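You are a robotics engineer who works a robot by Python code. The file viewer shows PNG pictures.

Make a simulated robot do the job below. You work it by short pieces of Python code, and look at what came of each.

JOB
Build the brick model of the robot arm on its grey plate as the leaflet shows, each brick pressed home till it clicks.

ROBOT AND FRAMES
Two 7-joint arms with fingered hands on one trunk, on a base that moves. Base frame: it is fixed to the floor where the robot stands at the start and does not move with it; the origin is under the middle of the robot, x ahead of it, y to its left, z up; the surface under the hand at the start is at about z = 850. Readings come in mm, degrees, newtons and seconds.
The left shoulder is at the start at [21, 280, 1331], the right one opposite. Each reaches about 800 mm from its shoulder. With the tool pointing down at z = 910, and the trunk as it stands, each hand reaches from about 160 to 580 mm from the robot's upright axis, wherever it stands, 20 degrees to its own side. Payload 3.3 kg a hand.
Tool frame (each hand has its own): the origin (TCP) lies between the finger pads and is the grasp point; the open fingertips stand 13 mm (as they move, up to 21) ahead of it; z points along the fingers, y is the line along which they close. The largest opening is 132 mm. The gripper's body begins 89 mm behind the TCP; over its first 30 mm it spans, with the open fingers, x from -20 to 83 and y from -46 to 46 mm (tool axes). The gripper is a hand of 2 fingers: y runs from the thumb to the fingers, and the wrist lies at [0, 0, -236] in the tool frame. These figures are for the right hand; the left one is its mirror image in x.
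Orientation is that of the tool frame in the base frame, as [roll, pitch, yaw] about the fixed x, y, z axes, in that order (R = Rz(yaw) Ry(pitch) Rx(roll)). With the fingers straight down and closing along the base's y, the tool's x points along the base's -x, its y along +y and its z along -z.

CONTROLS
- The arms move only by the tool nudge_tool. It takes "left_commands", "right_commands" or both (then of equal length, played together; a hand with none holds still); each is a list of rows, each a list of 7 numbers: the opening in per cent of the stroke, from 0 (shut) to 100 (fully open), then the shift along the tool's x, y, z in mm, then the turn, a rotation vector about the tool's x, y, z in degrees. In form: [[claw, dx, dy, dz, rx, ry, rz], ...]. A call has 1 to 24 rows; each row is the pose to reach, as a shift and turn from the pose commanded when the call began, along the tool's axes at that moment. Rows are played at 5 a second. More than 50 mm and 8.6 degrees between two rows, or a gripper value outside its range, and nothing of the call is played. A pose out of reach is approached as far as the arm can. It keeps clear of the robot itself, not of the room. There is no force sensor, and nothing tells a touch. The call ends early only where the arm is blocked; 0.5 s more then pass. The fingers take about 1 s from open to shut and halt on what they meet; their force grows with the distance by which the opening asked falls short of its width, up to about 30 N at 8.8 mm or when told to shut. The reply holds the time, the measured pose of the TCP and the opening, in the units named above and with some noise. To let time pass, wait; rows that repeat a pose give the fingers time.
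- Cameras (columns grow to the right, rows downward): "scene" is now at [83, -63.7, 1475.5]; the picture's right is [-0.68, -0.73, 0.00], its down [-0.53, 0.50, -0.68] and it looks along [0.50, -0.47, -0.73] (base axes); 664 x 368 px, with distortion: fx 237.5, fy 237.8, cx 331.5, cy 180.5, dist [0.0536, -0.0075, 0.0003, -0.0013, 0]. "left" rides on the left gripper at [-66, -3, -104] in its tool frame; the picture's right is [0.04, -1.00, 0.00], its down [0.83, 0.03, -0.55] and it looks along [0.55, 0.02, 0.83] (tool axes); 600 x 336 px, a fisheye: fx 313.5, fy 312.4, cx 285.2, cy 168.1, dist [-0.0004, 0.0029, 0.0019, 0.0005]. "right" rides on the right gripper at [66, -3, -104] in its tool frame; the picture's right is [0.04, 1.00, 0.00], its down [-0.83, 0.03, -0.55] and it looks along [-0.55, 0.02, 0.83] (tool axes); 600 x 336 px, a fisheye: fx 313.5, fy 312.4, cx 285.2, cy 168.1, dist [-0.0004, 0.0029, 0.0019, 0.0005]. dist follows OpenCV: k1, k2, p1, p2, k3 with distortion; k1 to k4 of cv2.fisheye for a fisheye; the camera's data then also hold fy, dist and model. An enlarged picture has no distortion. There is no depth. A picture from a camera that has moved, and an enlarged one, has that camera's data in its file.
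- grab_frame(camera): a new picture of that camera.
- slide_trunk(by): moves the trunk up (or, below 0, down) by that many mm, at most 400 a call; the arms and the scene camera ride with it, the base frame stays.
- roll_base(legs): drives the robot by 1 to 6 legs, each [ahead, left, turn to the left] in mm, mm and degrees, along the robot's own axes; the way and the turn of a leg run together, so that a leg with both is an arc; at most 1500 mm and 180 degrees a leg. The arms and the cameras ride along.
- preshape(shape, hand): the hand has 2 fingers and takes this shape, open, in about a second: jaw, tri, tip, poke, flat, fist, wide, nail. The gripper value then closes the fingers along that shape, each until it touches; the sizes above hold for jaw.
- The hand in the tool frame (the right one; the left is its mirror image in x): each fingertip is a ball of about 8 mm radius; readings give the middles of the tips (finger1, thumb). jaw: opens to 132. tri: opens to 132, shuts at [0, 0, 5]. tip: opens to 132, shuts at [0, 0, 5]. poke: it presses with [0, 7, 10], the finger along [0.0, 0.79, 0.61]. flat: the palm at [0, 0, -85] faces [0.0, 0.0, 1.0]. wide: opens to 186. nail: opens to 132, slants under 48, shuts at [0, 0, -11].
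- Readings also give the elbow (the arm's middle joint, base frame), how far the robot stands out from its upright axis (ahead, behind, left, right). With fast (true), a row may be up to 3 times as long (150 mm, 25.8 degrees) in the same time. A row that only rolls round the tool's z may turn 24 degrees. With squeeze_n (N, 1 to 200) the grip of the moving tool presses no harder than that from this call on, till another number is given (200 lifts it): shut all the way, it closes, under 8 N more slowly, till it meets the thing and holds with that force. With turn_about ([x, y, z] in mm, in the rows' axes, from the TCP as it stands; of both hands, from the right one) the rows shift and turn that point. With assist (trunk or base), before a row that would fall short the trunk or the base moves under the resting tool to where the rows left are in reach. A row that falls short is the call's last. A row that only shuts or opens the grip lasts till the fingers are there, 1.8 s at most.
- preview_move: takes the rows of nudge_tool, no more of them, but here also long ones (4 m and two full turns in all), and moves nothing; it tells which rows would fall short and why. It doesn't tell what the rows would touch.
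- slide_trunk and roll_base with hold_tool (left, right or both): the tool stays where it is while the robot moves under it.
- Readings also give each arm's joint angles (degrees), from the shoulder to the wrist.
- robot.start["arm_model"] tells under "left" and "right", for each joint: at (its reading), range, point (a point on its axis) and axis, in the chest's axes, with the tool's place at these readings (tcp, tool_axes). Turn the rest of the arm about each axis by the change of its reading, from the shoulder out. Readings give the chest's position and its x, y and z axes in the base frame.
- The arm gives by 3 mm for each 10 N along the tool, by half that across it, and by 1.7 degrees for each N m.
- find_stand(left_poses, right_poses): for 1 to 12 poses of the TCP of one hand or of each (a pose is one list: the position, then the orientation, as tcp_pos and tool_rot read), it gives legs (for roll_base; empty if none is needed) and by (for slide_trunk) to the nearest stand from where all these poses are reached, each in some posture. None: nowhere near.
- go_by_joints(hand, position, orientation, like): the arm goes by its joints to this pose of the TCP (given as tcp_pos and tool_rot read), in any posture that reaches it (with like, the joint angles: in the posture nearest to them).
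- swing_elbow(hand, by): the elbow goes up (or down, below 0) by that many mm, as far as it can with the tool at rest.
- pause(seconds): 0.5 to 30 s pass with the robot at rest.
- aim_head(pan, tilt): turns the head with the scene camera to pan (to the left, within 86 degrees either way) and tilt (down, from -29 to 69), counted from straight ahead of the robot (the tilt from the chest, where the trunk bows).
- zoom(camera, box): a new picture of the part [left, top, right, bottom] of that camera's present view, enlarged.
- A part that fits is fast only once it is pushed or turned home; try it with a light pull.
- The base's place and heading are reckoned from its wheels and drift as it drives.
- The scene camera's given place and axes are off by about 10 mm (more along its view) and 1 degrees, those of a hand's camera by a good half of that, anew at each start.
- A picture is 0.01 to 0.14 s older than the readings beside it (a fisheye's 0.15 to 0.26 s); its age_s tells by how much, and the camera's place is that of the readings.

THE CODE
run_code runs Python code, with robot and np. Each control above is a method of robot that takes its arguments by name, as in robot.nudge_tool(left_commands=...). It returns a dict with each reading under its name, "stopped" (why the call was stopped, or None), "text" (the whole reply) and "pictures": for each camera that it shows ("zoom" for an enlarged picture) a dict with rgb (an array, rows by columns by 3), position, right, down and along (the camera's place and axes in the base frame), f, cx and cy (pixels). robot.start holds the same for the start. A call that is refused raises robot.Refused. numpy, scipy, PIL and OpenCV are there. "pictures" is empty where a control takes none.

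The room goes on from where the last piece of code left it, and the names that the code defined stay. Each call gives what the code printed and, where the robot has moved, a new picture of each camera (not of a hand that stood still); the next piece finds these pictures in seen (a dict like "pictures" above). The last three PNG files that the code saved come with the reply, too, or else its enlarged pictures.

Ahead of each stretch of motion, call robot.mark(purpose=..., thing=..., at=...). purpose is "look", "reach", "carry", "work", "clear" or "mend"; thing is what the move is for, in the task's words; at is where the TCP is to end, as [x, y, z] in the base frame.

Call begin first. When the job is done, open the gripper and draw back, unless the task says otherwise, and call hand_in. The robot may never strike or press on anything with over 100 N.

Request:
begin()

```text
The code runs in /workdir/runs/start0.
clock: 0.0
left_tcp_pos: [540.6, 147.0, 1089.5]
left_tool_rot: [-180.0, -0.1, -180.0]
left_grip_width: 131.6
left_shape: jaw
left_fingertips: [[-0.3, 73.9, 4.5], [-0.1, -74.8, 4.6]]
left_joint angles: [65.1, -12.6, -9.4, 50.6, 7.3, -116.0, 98.7]
left_elbow: [287.9, 213.8, 1233.5]
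right_tcp_pos: [315.2, -353.9, 1090.3]
right_tool_rot: [-179.9, -0.1, 179.9]
right_grip_width: 131.9
right_shape: jaw
right_fingertips: [[0.3, 73.8, 4.8], [0.3, -73.9, 5.0]]
right_joint angles: [-39.2, 132.7, 36.0, 126.5, -61.3, 18.1, 68.2]
right_elbow: [169.7, -483.6, 1477.8]
trunk travel left (down, up): [-612.0, 149.0]
robot x, y, heading: [-0.5, 1.8, -0.0]
stands out: [631.0, 285.0, 340.0, 559.0]
chest position: [6.4, -2.4, 1330.6]
chest axes: [[1.0, 0.0, -0.008], [0.0, 1.0, 0.0014], [0.008, -0.0014, 1.0]]
head pan, tilt: [-43.1, 46.7]
at 0 s; pictures: scene, right, left
```

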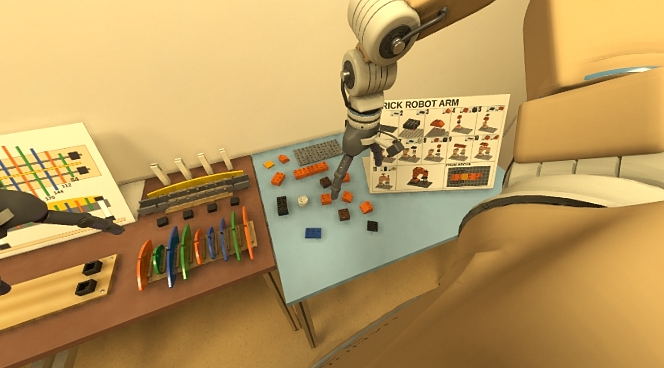

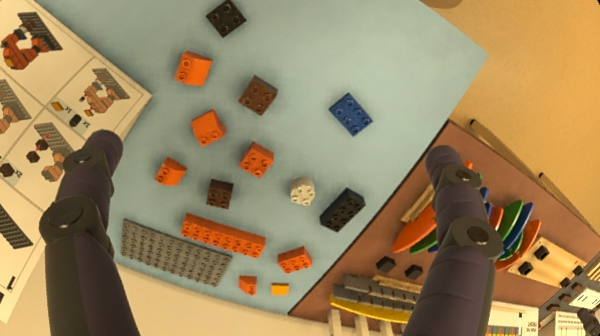

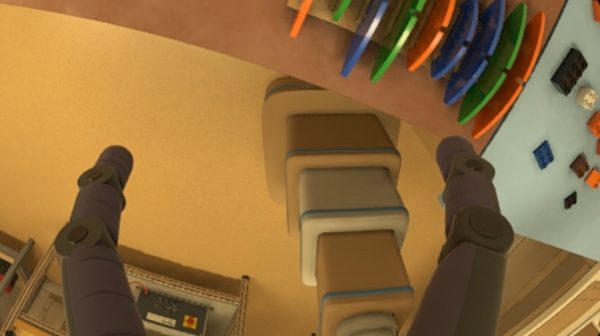

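```python
print(robot.start.keys())
for k,v in robot.start.items():
    if k not in('pictures','text'): print(k,v)
for c,p in robot.start['pictures'].items():
    print(c,{k:(v if k!='rgb' else v.shape) for k,v in p.items()})
from PIL import Image
def Z(cam,box,name):
    r=robot.zoom(camera=cam,box=box)
    p=r['pictures']['zoom']
    Image.fromarray(p['rgb']).save(name+'.png')
    print(name,{k:(v if k!='rgb' else v.shape) for k,v in p.items()})
    return p
z1=Z('scene',[360,85,520,200],'z1')
z2=Z('scene',[250,130,390,250],'z2')
```

```text
dict_keys(['stopped', 'text', 'clock', 'left_tcp_pos', 'left_tool_rot', 'left_grip_width', 'left_shape', 'left_fingertips', 'left_joint angles', 'left_elbow', 'right_tcp_pos', 'right_tool_rot', 'right_grip_width', 'right_shape', 'right_fingertips', 'right_joint angles', 'right_elbow', 'trunk travel left (down, up)', 'robot x, y, heading', 'stands out', 'chest position', 'chest axes', 'head pan, tilt', 'pictures', 'arm_model'])
stopped None
clock 0.0
left_tcp_pos [540.6, 147.0, 1089.5]
left_tool_rot [-180.0, -0.1, -180.0]
left_grip_width 131.6
left_shape jaw
left_fingertips [[-0.3, 73.9, 4.5], [-0.1, -74.8, 4.6]]
left_joint angles [65.1, -12.6, -9.4, 50.6, 7.3, -116.0, 98.7]
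left_elbow [287.9, 213.8, 1233.5]
right_tcp_pos [315.2, -353.9, 1090.3]
right_tool_rot [-179.9, -0.1, 179.9]
right_grip_width 131.9
right_shape jaw
right_fingertips [[0.3, 73.8, 4.8], [0.3, -73.9, 5.0]]
right_joint angles [-39.2, 132.7, 36.0, 126.5, -61.3, 18.1, 68.2]
right_elbow [169.7, -483.6, 1477.8]
trunk travel left (down, up) [-612.0, 149.0]
robot x, y, heading [-0.5, 1.8, -0.0]
stands out [631.0, 285.0, 340.0, 559.0]
chest position [6.4, -2.4, 1330.6]
chest axes [[1.0, 0.0, -0.008], [0.0, 1.0, 0.0014], [0.008, -0.0014, 1.0]]
head pan, tilt [-43.1, 46.7]
arm_model {'left': {'at': [65.07, -12.64, -9.4, 50.55, 7.34, -116.03, 98.75], 'range': [[-66.0, 170.0], [-23.0, 147.0], [-147.0, 147.0], [2.0, 144.0], [-84.0, 84.0], [-115.0, 115.0], [-172.0, 172.0]], 'point': [[14.8, 216.1, 0.6], [14.8, 282.1, 0.5], [92.2, 263.0, -35.0], [283.7, 213.8, -92.3], [465.8, 160.1, -29.5], [528.3, 150.4, 2.3], [528.9, 150.3, -52.7]], 'axis': [[0.0, -1.0, 0.0014], [0.4179, 0.0013, 0.9085], [-0.8865, 0.2194, 0.4074], [-0.2643, -0.9628, -0.0568], [-0.4433, 0.069, 0.8937], [-0.1527, -0.9883, 0.0005], [-0.0107, 0.0022, 0.9999]], 'slides': [False, False, False, False, False, False, False], 'tcp': [530.9, 149.9, -234.1], 'tool_axes': [[-0.9999, 0.0006, -0.0107], [0.0007, 1.0, -0.0022], [0.0107, -0.0022, -0.9999]]}, 'right': {'at': [-39.25, 132.67, 36.03, 126.49, -61.27, 18.07, 68.17], 'range': [[-66.0, 170.0], [-23.0, 147.0], [-147.0, 147.0], [2.0, 144.0], [-84.0, 84.0], [-115.0, 115.0], [-172.0, 172.0]], 'point': [[14.8, -212.2, 1.3], [14.8, -278.3, 1.4], [52.0, -342.5, 47.4], [164.5, -480.9, 150.1], [282.5, -341.0, 69.4], [303.6, -349.3, 2.3], [304.2, -349.5, -52.7]], 'axis': [[0.0, -1.0, 0.0014], [-0.7769, 0.0009, 0.6296], [0.4267, -0.7346, 0.5276], [-0.0825, 0.5493, 0.8315], [0.8787, -0.3536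, 0.3208], [0.3727, 0.9279, 0.002], [0.0111, -0.0023, -0.9999]], 'slides': [False, False, False, False, False, False, False], 'tcp': [306.2, -349.9, -234.0], 'tool_axes': [[-0.9999, 0.0009, -0.0111], [0.0009, 1.0, -0.0023], [0.0111, -0.0023, -0.9999]]}}
scene {'position': array([  83. ,  -63.7, 1475.5]), 'right': array([-0.683 , -0.7304,  0.0016]), 'down': array([-0.5345,  0.4983, -0.6826]), 'along': array([ 0.4978, -0.4671, -0.7308]), 'f': 237.5, 'cx': 331.5, 'cy': 180.5, 'fy': 237.8, 'dist': array([ 0.0536, -0.0075,  0.0003, -0.0013,  0.    ]), 'model': 'radial', 'age_s': 0.031, 'rgb': (368, 664, 3)}
right {'position': array([ 248.3, -355.8, 1195.6]), 'right': array([-0.04  ,  0.9992, -0.    ]), 'down': array([0.8329, 0.0334, 0.5523]), 'along': array([ 0.5519,  0.0221, -0.8336]), 'f': 313.5, 'cx': 285.2, 'cy': 168.1, 'fy': 312.4, 'dist': array([-0.0004,  0.0029,  0.0019,  0.0005]), 'model': 'fisheye', 'age_s': 0.174, 'rgb': (336, 600, 3)}
left {'position': array([ 605.4,  143.6, 1194.3]), 'right': array([-0.0426, -0.9991, -0.0012]), 'down': array([-0.8315,  0.0348,  0.5544]), 'along': array([-0.5539,  0.0246, -0.8323]), 'f': 313.5, 'cx': 285.2, 'cy': 168.1, 'fy': 312.4, 'dist': array([-0.0004,  0.0029,  0.0019,  0.0005]), 'model': 'fisheye', 'age_s': 0.213, 'rgb': (336, 600, 3)}
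z1 {'position': array([  83. ,  -63.7, 1475.5]), 'right': array([-0.683 , -0.7304,  0.0016]), 'down': array([-0.5345,  0.4983, -0.6826]), 'along': array([ 0.4978, -0.4671, -0.7308]), 'f': 771.3, 'cx': -12.2, 'cy': 307.0, 'age_s': 0.031, 'rgb': (370, 664, 3)}
z2 {'position': array([  83. ,  -63.7, 1475.5]), 'right': array([-0.683 , -0.7304,  0.0016]), 'down': array([-0.5345,  0.4983, -0.6826]), 'along': array([ 0.4978, -0.4671, -0.7308]), 'f': 736.5, 'cx': 366.9, 'cy': 156.0, 'age_s': 0.031, 'rgb': (370, 664, 3)}
at 0 s; pictures: z1.png, z2.png
```

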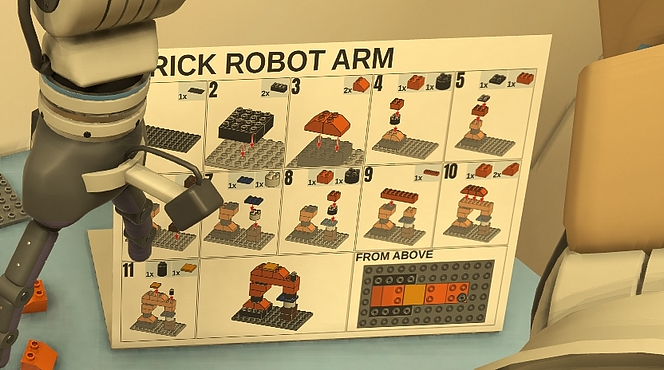

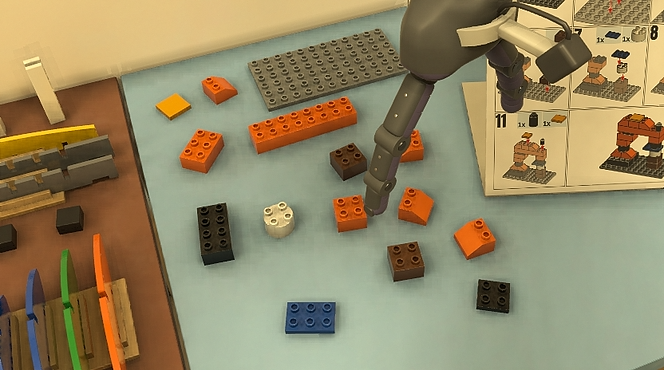

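```python
def Z(cam,box,name,up=1):
    r=robot.zoom(camera=cam,box=box)
    p=r['pictures']['zoom']
    im=Image.fromarray(p['rgb'])
    if up!=1: im=im.resize((int(im.width*up),int(im.height*up)),Image.LANCZOS)
    im.save(name+'.png')
    print(name,p['f'],p['cx'],p['cy'],p['rgb'].shape)
    return p
z=Z('scene',[385,100,455,140],'a',2)
z=Z('scene',[440,100,510,140],'b',2)
z=Z('scene',[430,130,505,170],'c',2)
```

```text
a 2209.5 -482.3 742.0 (370, 664, 3)
b 2213.9 -978.5 738.3 (370, 664, 3)
c 2187.5 -898.8 462.4 (370, 664, 3)
at 0 s; pictures: a.png, b.png, c.png
```

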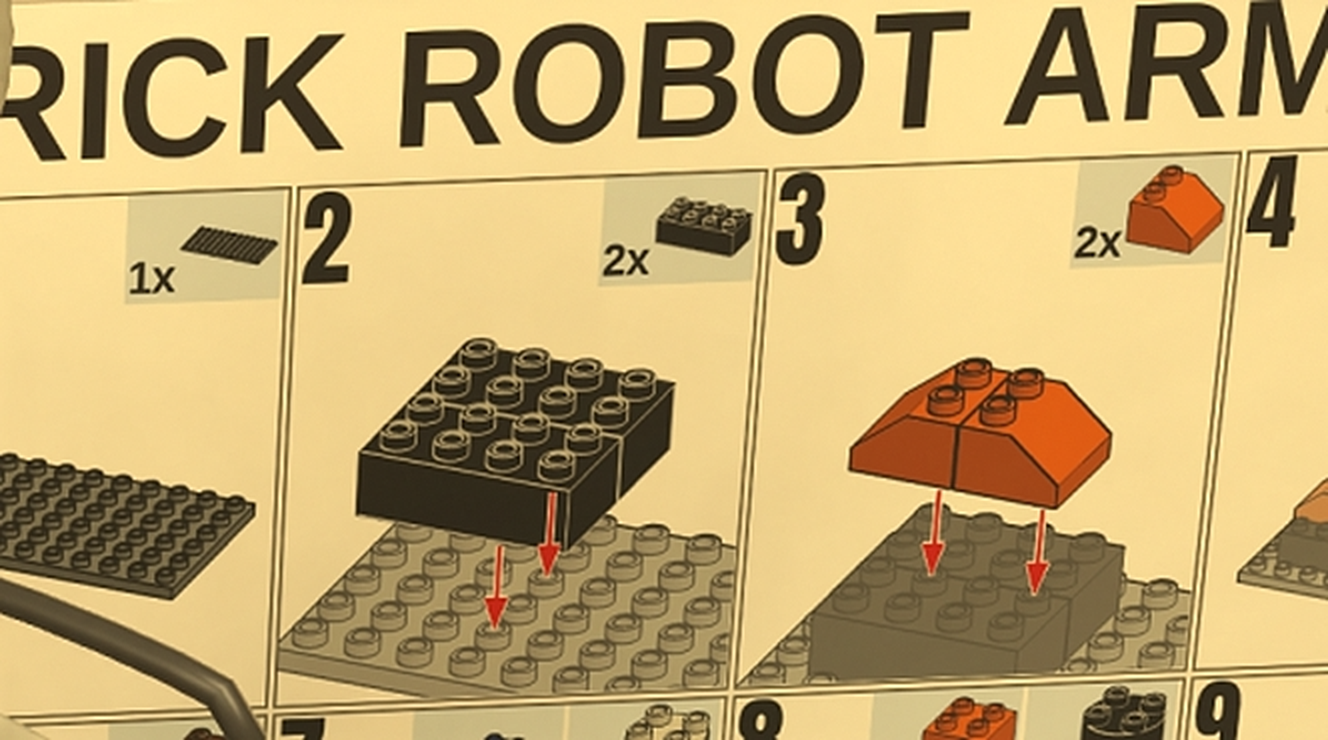

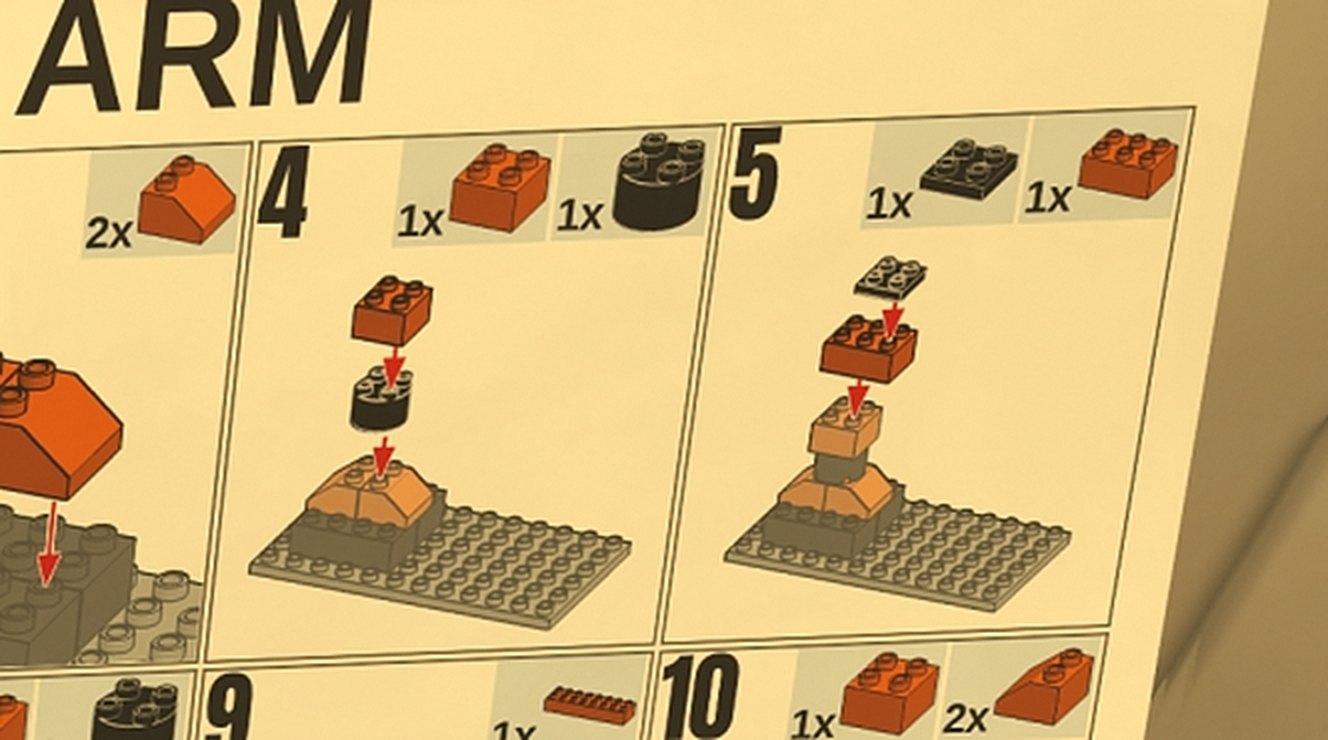

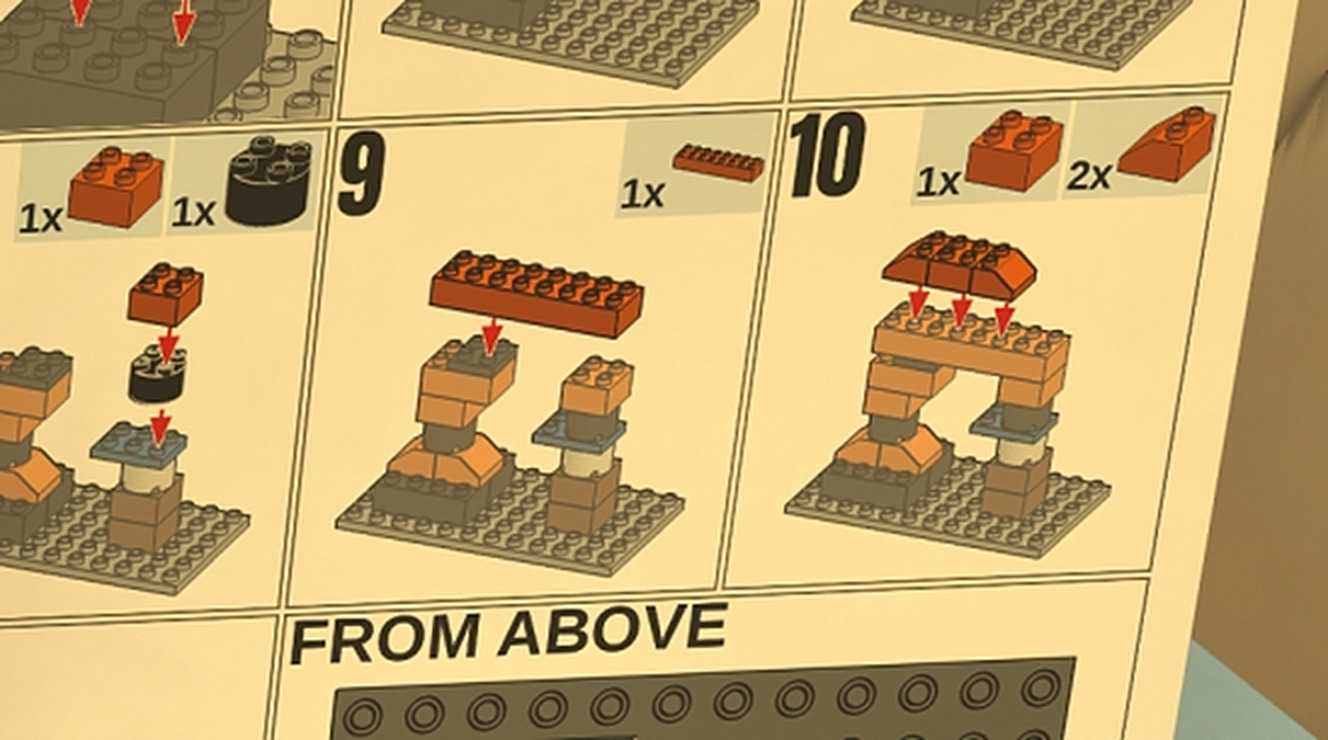

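```python
z=Z('scene',[370,130,445,170],'a',2)
z=Z('scene',[365,158,440,198],'b',2)
z=Z('scene',[435,158,505,195],'c',2)
```

```text
a 2131.3 -344.6 457.0 (370, 664, 3)
b 2129.1 -300.2 207.4 (370, 664, 3)
c 2352.8 -1016.9 224.6 (370, 664, 3)
at 0 s; pictures: a.png, b.png, c.png
```

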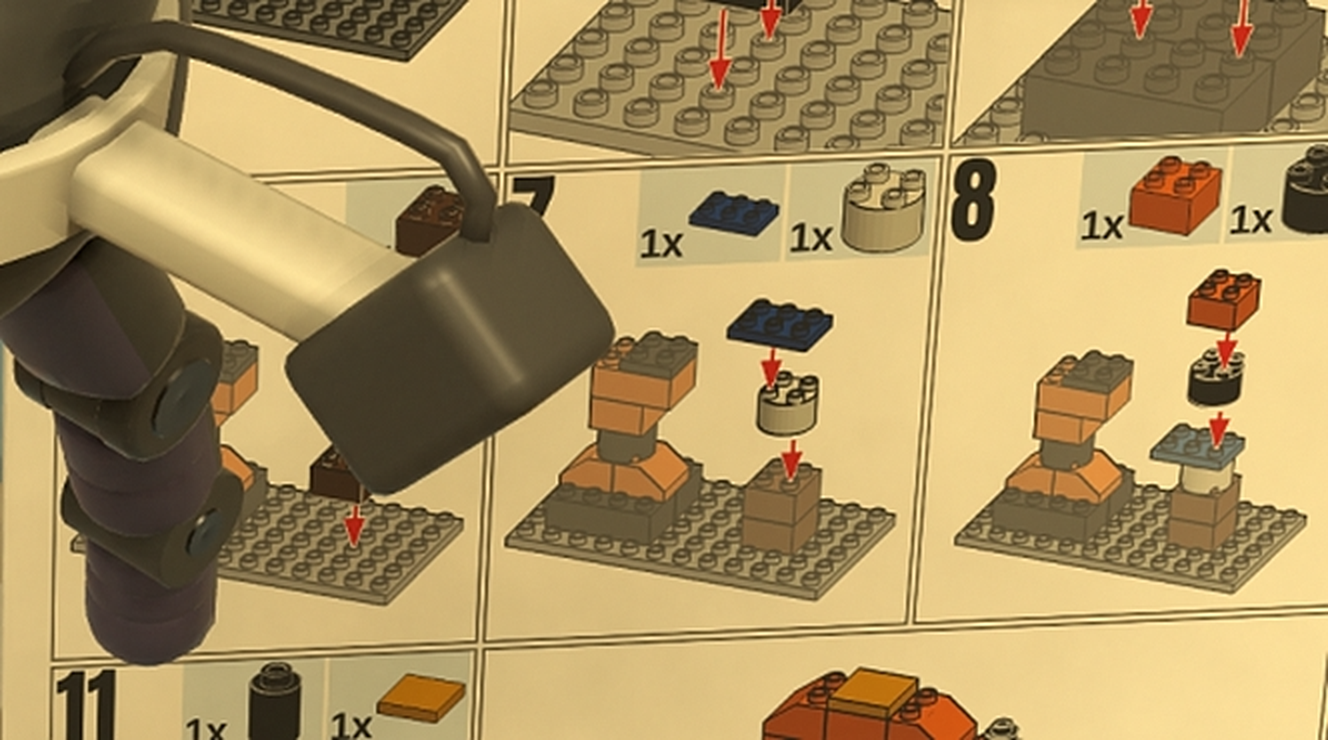

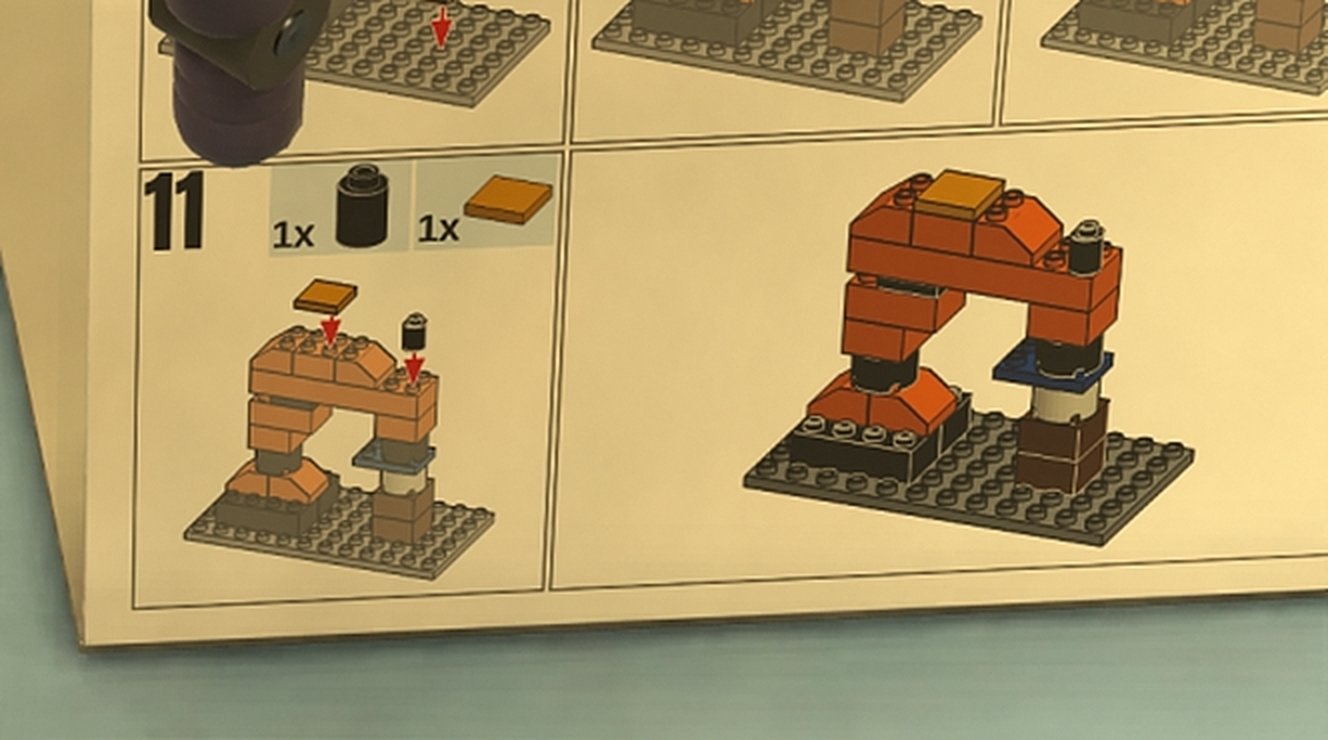

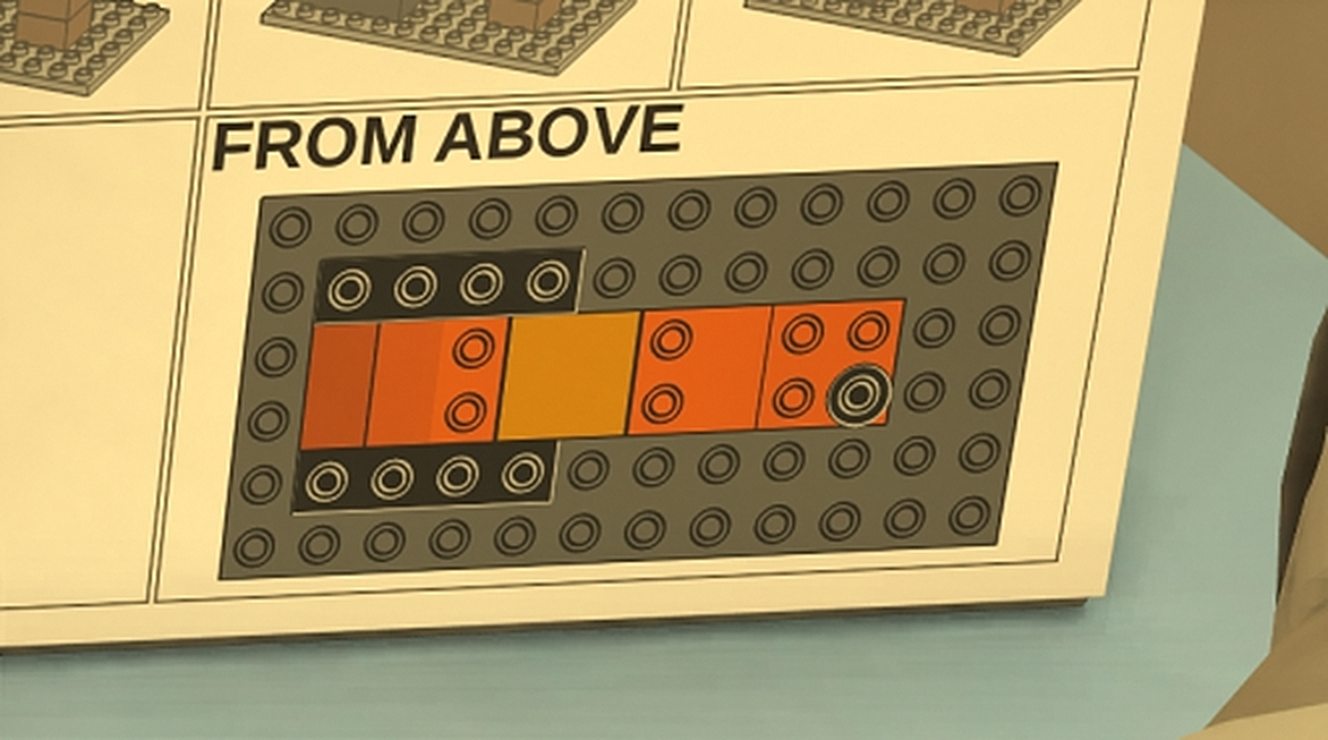

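```python
zr1=Z('right',[110,170,330,320],'a',2)
zr2=Z('right',[140,0,380,170],'b',2)
zr3=Z('right',[210,130,390,260],'c',2)
```

```text
a 709.8 488.8 84.9 (600, 600, 3)
b 661.2 370.0 512.7 (600, 600, 3)
c 983.1 247.6 207.4 (600, 600, 3)
at 0 s; pictures: a.png, b.png, c.png
```

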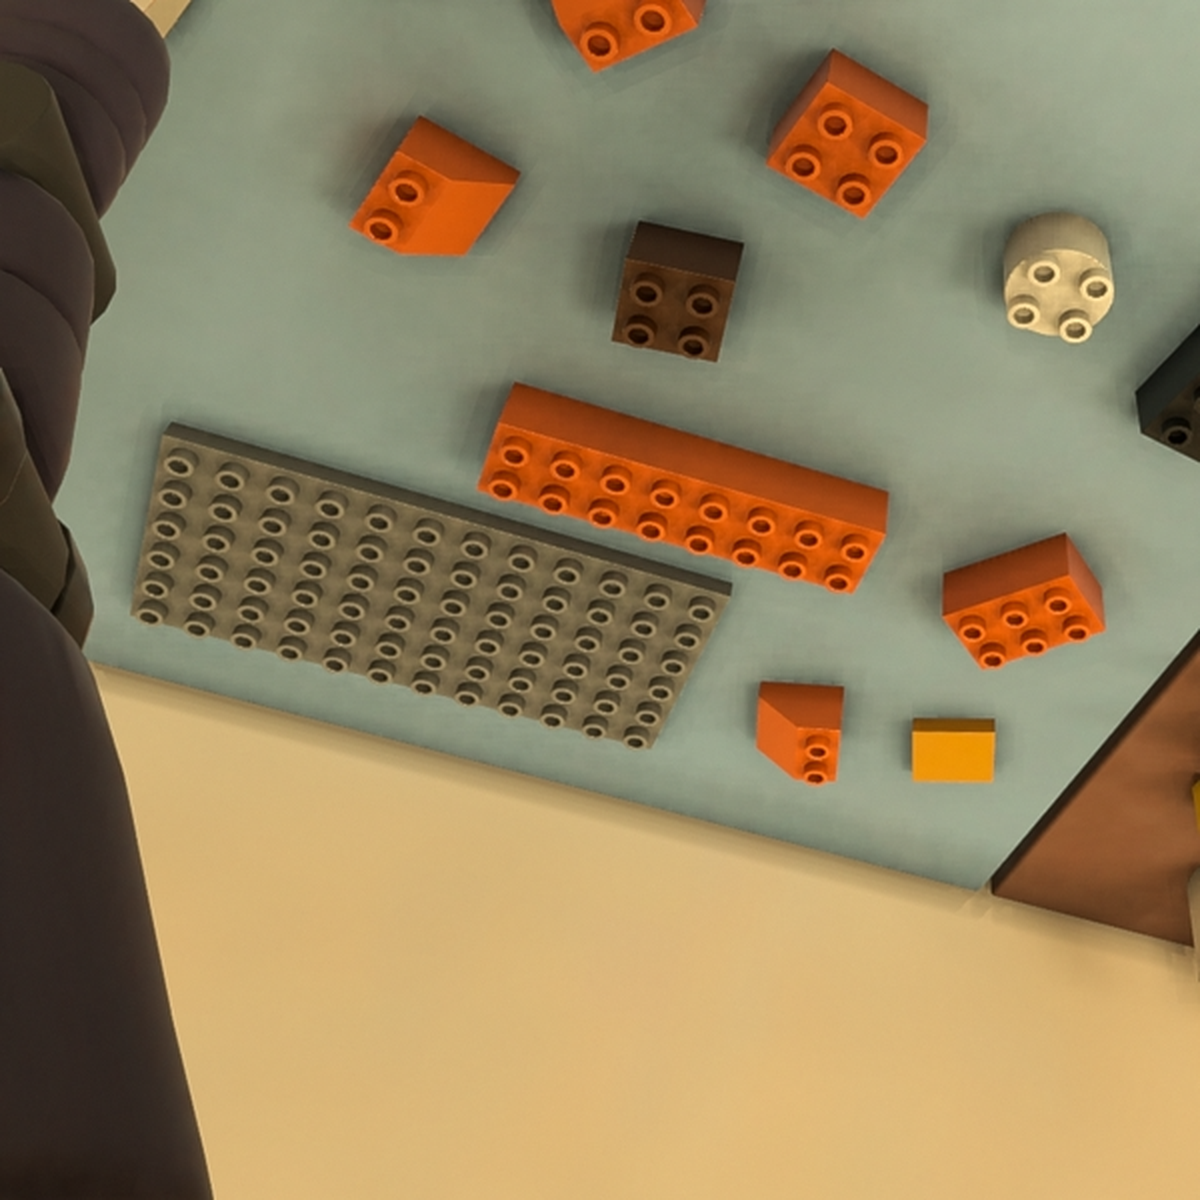

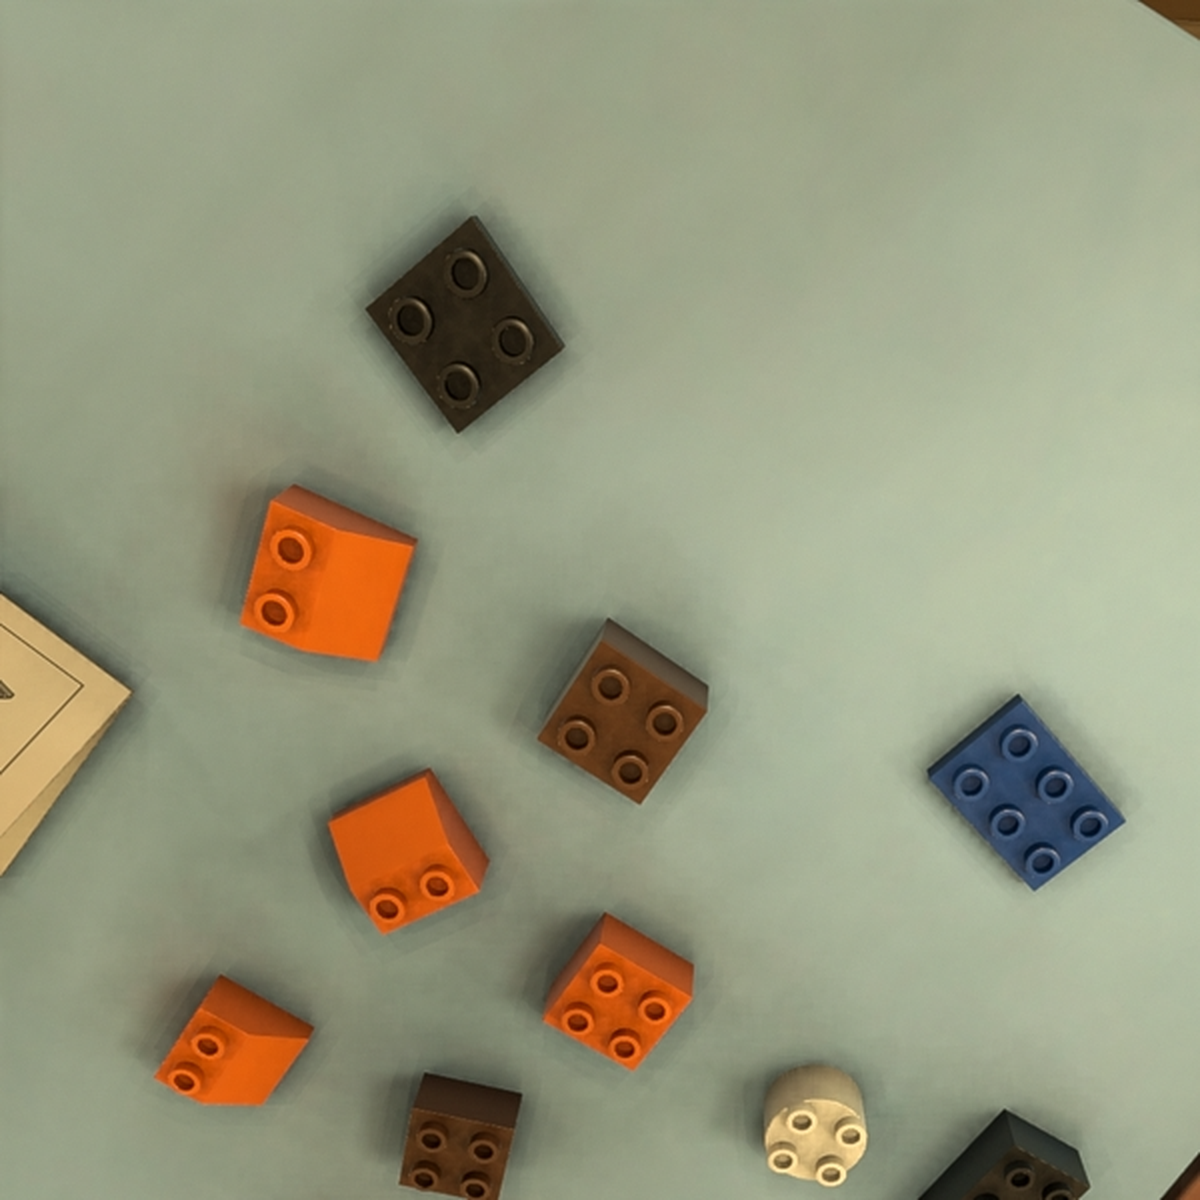

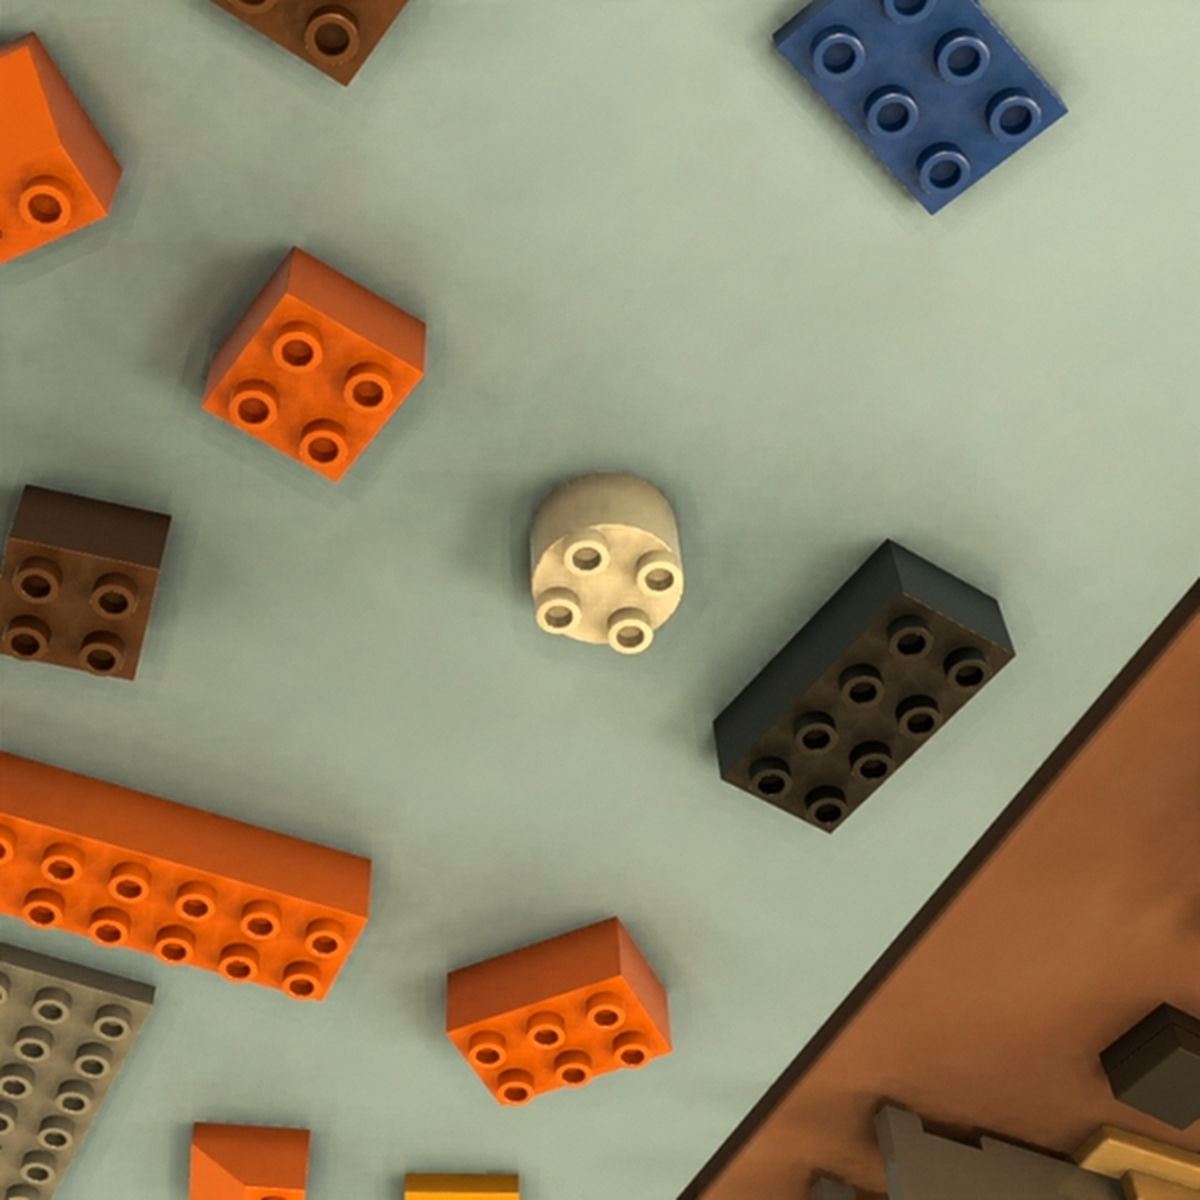

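```python
z=Z('scene',[230,80,530,320],'a',2)
z=Z('scene',[0,110,300,368],'b',2)
z=Z('right',[0,0,200,336],'c',2)
```

```text
a 372.5 259.4 155.7 (370, 664, 3)
b 349.4 484.2 102.9 (370, 664, 3)
c 338.2 600.8 300.1 (600, 600, 3)
at 0 s; pictures: a.png, b.png, c.png
```

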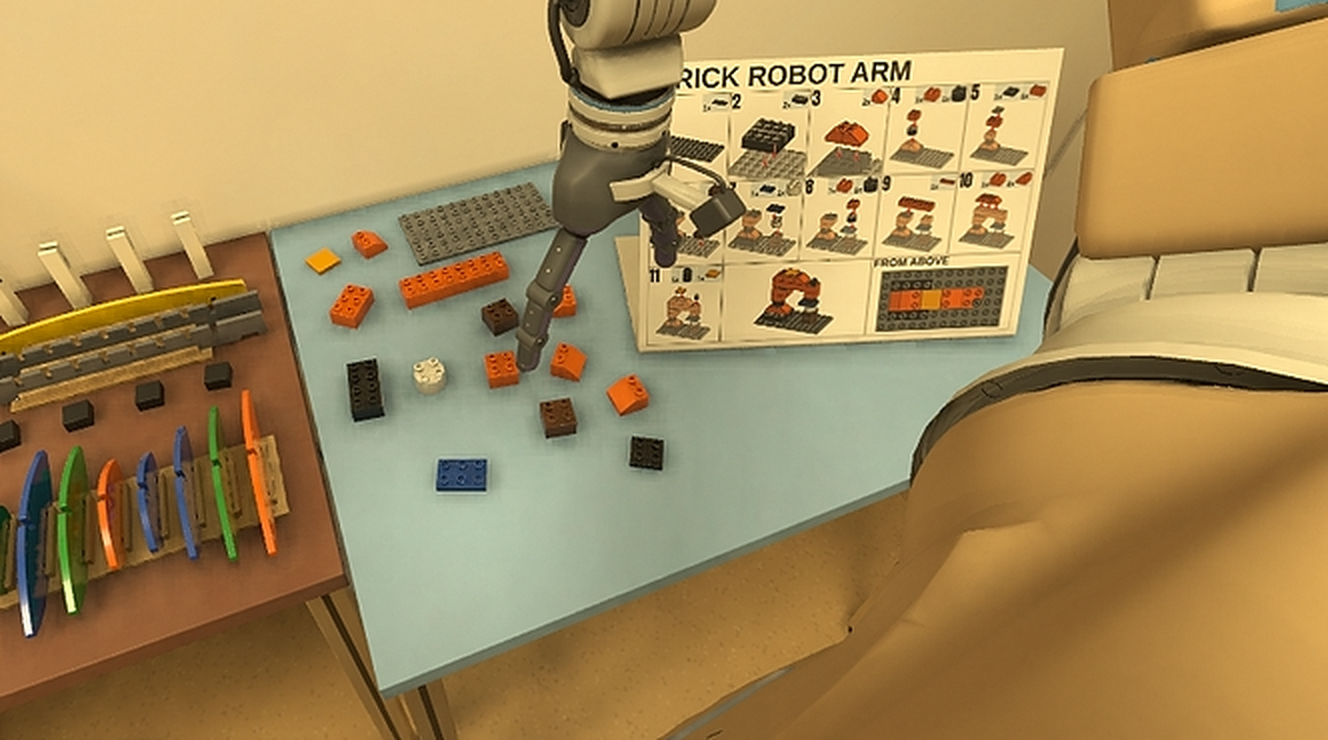

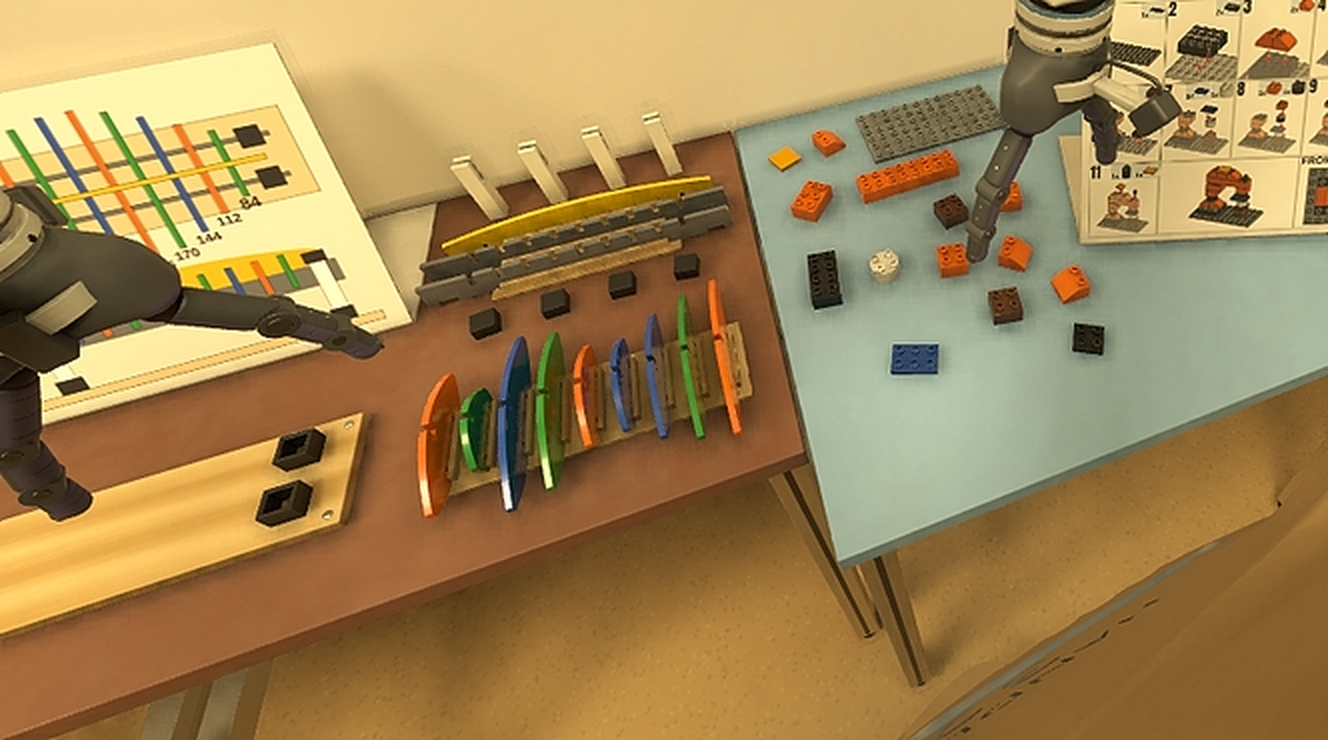

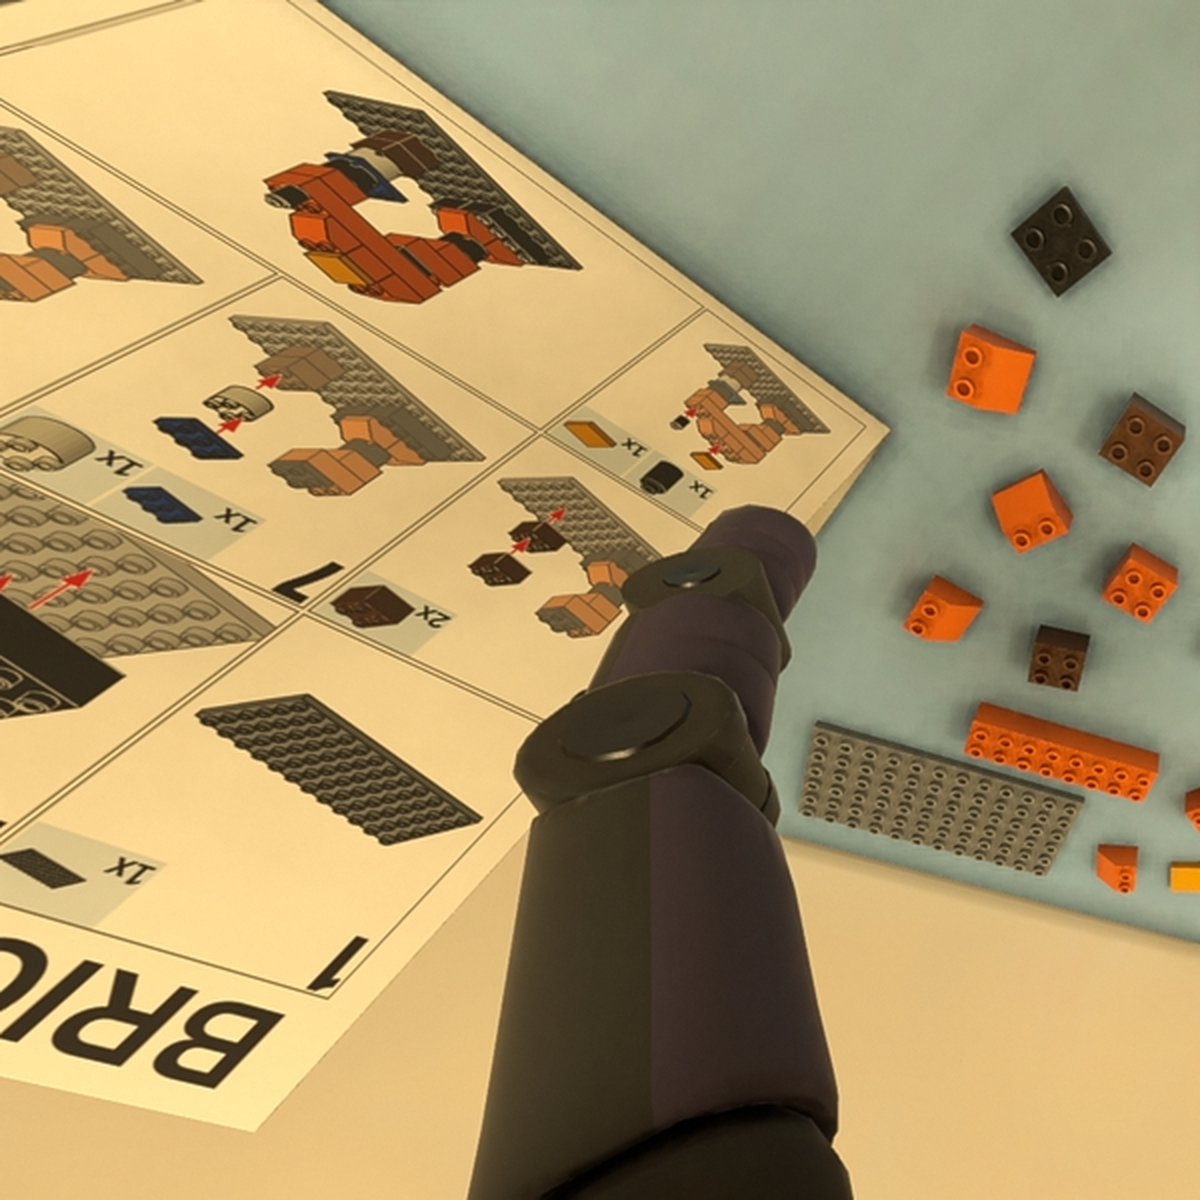

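```python
import cv2
from scipy.spatial.transform import Rotation as Rot
def ray(p,u,v):
    model=p.get('model')
    fx=p['f']; fy=p.get('fy',fx)
    pt=np.array([[[u,v]]],float)
    K=np.array([[fx,0,p['cx']],[0,fy,p['cy']],[0,0,1]])
    if model=='fisheye':
        x=(u-p['cx'])/fx; y=(v-p['cy'])/fy
        thd=np.hypot(x,y); k=p['dist']; th=thd
        for _ in range(20): th=thd/(1+k[0]*th**2+k[1]*th**4+k[2]*th**6+k[3]*th**8)
        s=np.sin(th)/max(thd,1e-9)
        d=np.array([x*s,y*s,np.cos(th)])
    elif model=='radial':
        x,y=cv2.undistortPoints(pt,K,np.array(p['dist']))[0,0]; d=np.array([x,y,1])
    else:
        d=np.array([(u-p['cx'])/fx,(v-p['cy'])/fy,1])
    w=d[0]*np.array(p['right'])+d[1]*np.array(p['down'])+d[2]*np.array(p['along'])
    return np.array(p['position'],float),w/np.linalg.norm(w)
def hit(p,u,v,z):
    o,d=ray(p,u,v); return o+d*(z-o[2])/d[2]
S=robot.start['pictures']['scene']; Rr=robot.start['pictures']['right']
for n,(u,v) in dict(tFL=(286,303),tBL=(251,154),leafBL=(371,193),leafBR=(493,187),tR=(500,190),plate=(318,153),blackplate=(372,226),blue=(313,233)).items():
    print(n,hit(S,u,v,850).round())
for n,(u,v) in dict(tFL=(487,55),tBL=(290,315),leafBL=(151,95),plate=(175,252),blackplate=(226,18),blue=(351,114)).items():
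    print(n,hit(Rr,u,v,850).round())
```

```text
tFL [ 289. -108.  850.]
tBL [ 833. -328.  850.]
leafBL [ 374. -523.  850.]
leafBR [ 107. -851.  850.]
tR [  85. -854.  850.]
plate [ 657. -527.  850.]
blackplate [ 286. -424.  850.]
blue [ 390. -277.  850.]
tFL [ 296. -100.  850.]
tBL [ 857. -321.  850.]
leafBL [ 376. -516.  850.]
plate [ 661. -532.  850.]
blackplate [ 285. -418.  850.]
blue [ 395. -270.  850.]
at 0 s; pictures: none, as the robot has not moved
```

```python
z=Z('left',[0,150,300,336],'a',2)
z=Z('left',[400,0,600,336],'b',2)
z=Z('right',[380,100,600,336],'c',2)
```

```text
a 386.4 579.6 144.4 (600, 600, 3)
b 139.9 299.8 299.8 (600, 600, 3)
c 240.9 83.3 83.3 (600, 600, 3)
at 0 s; pictures: a.png, b.png, c.png
```

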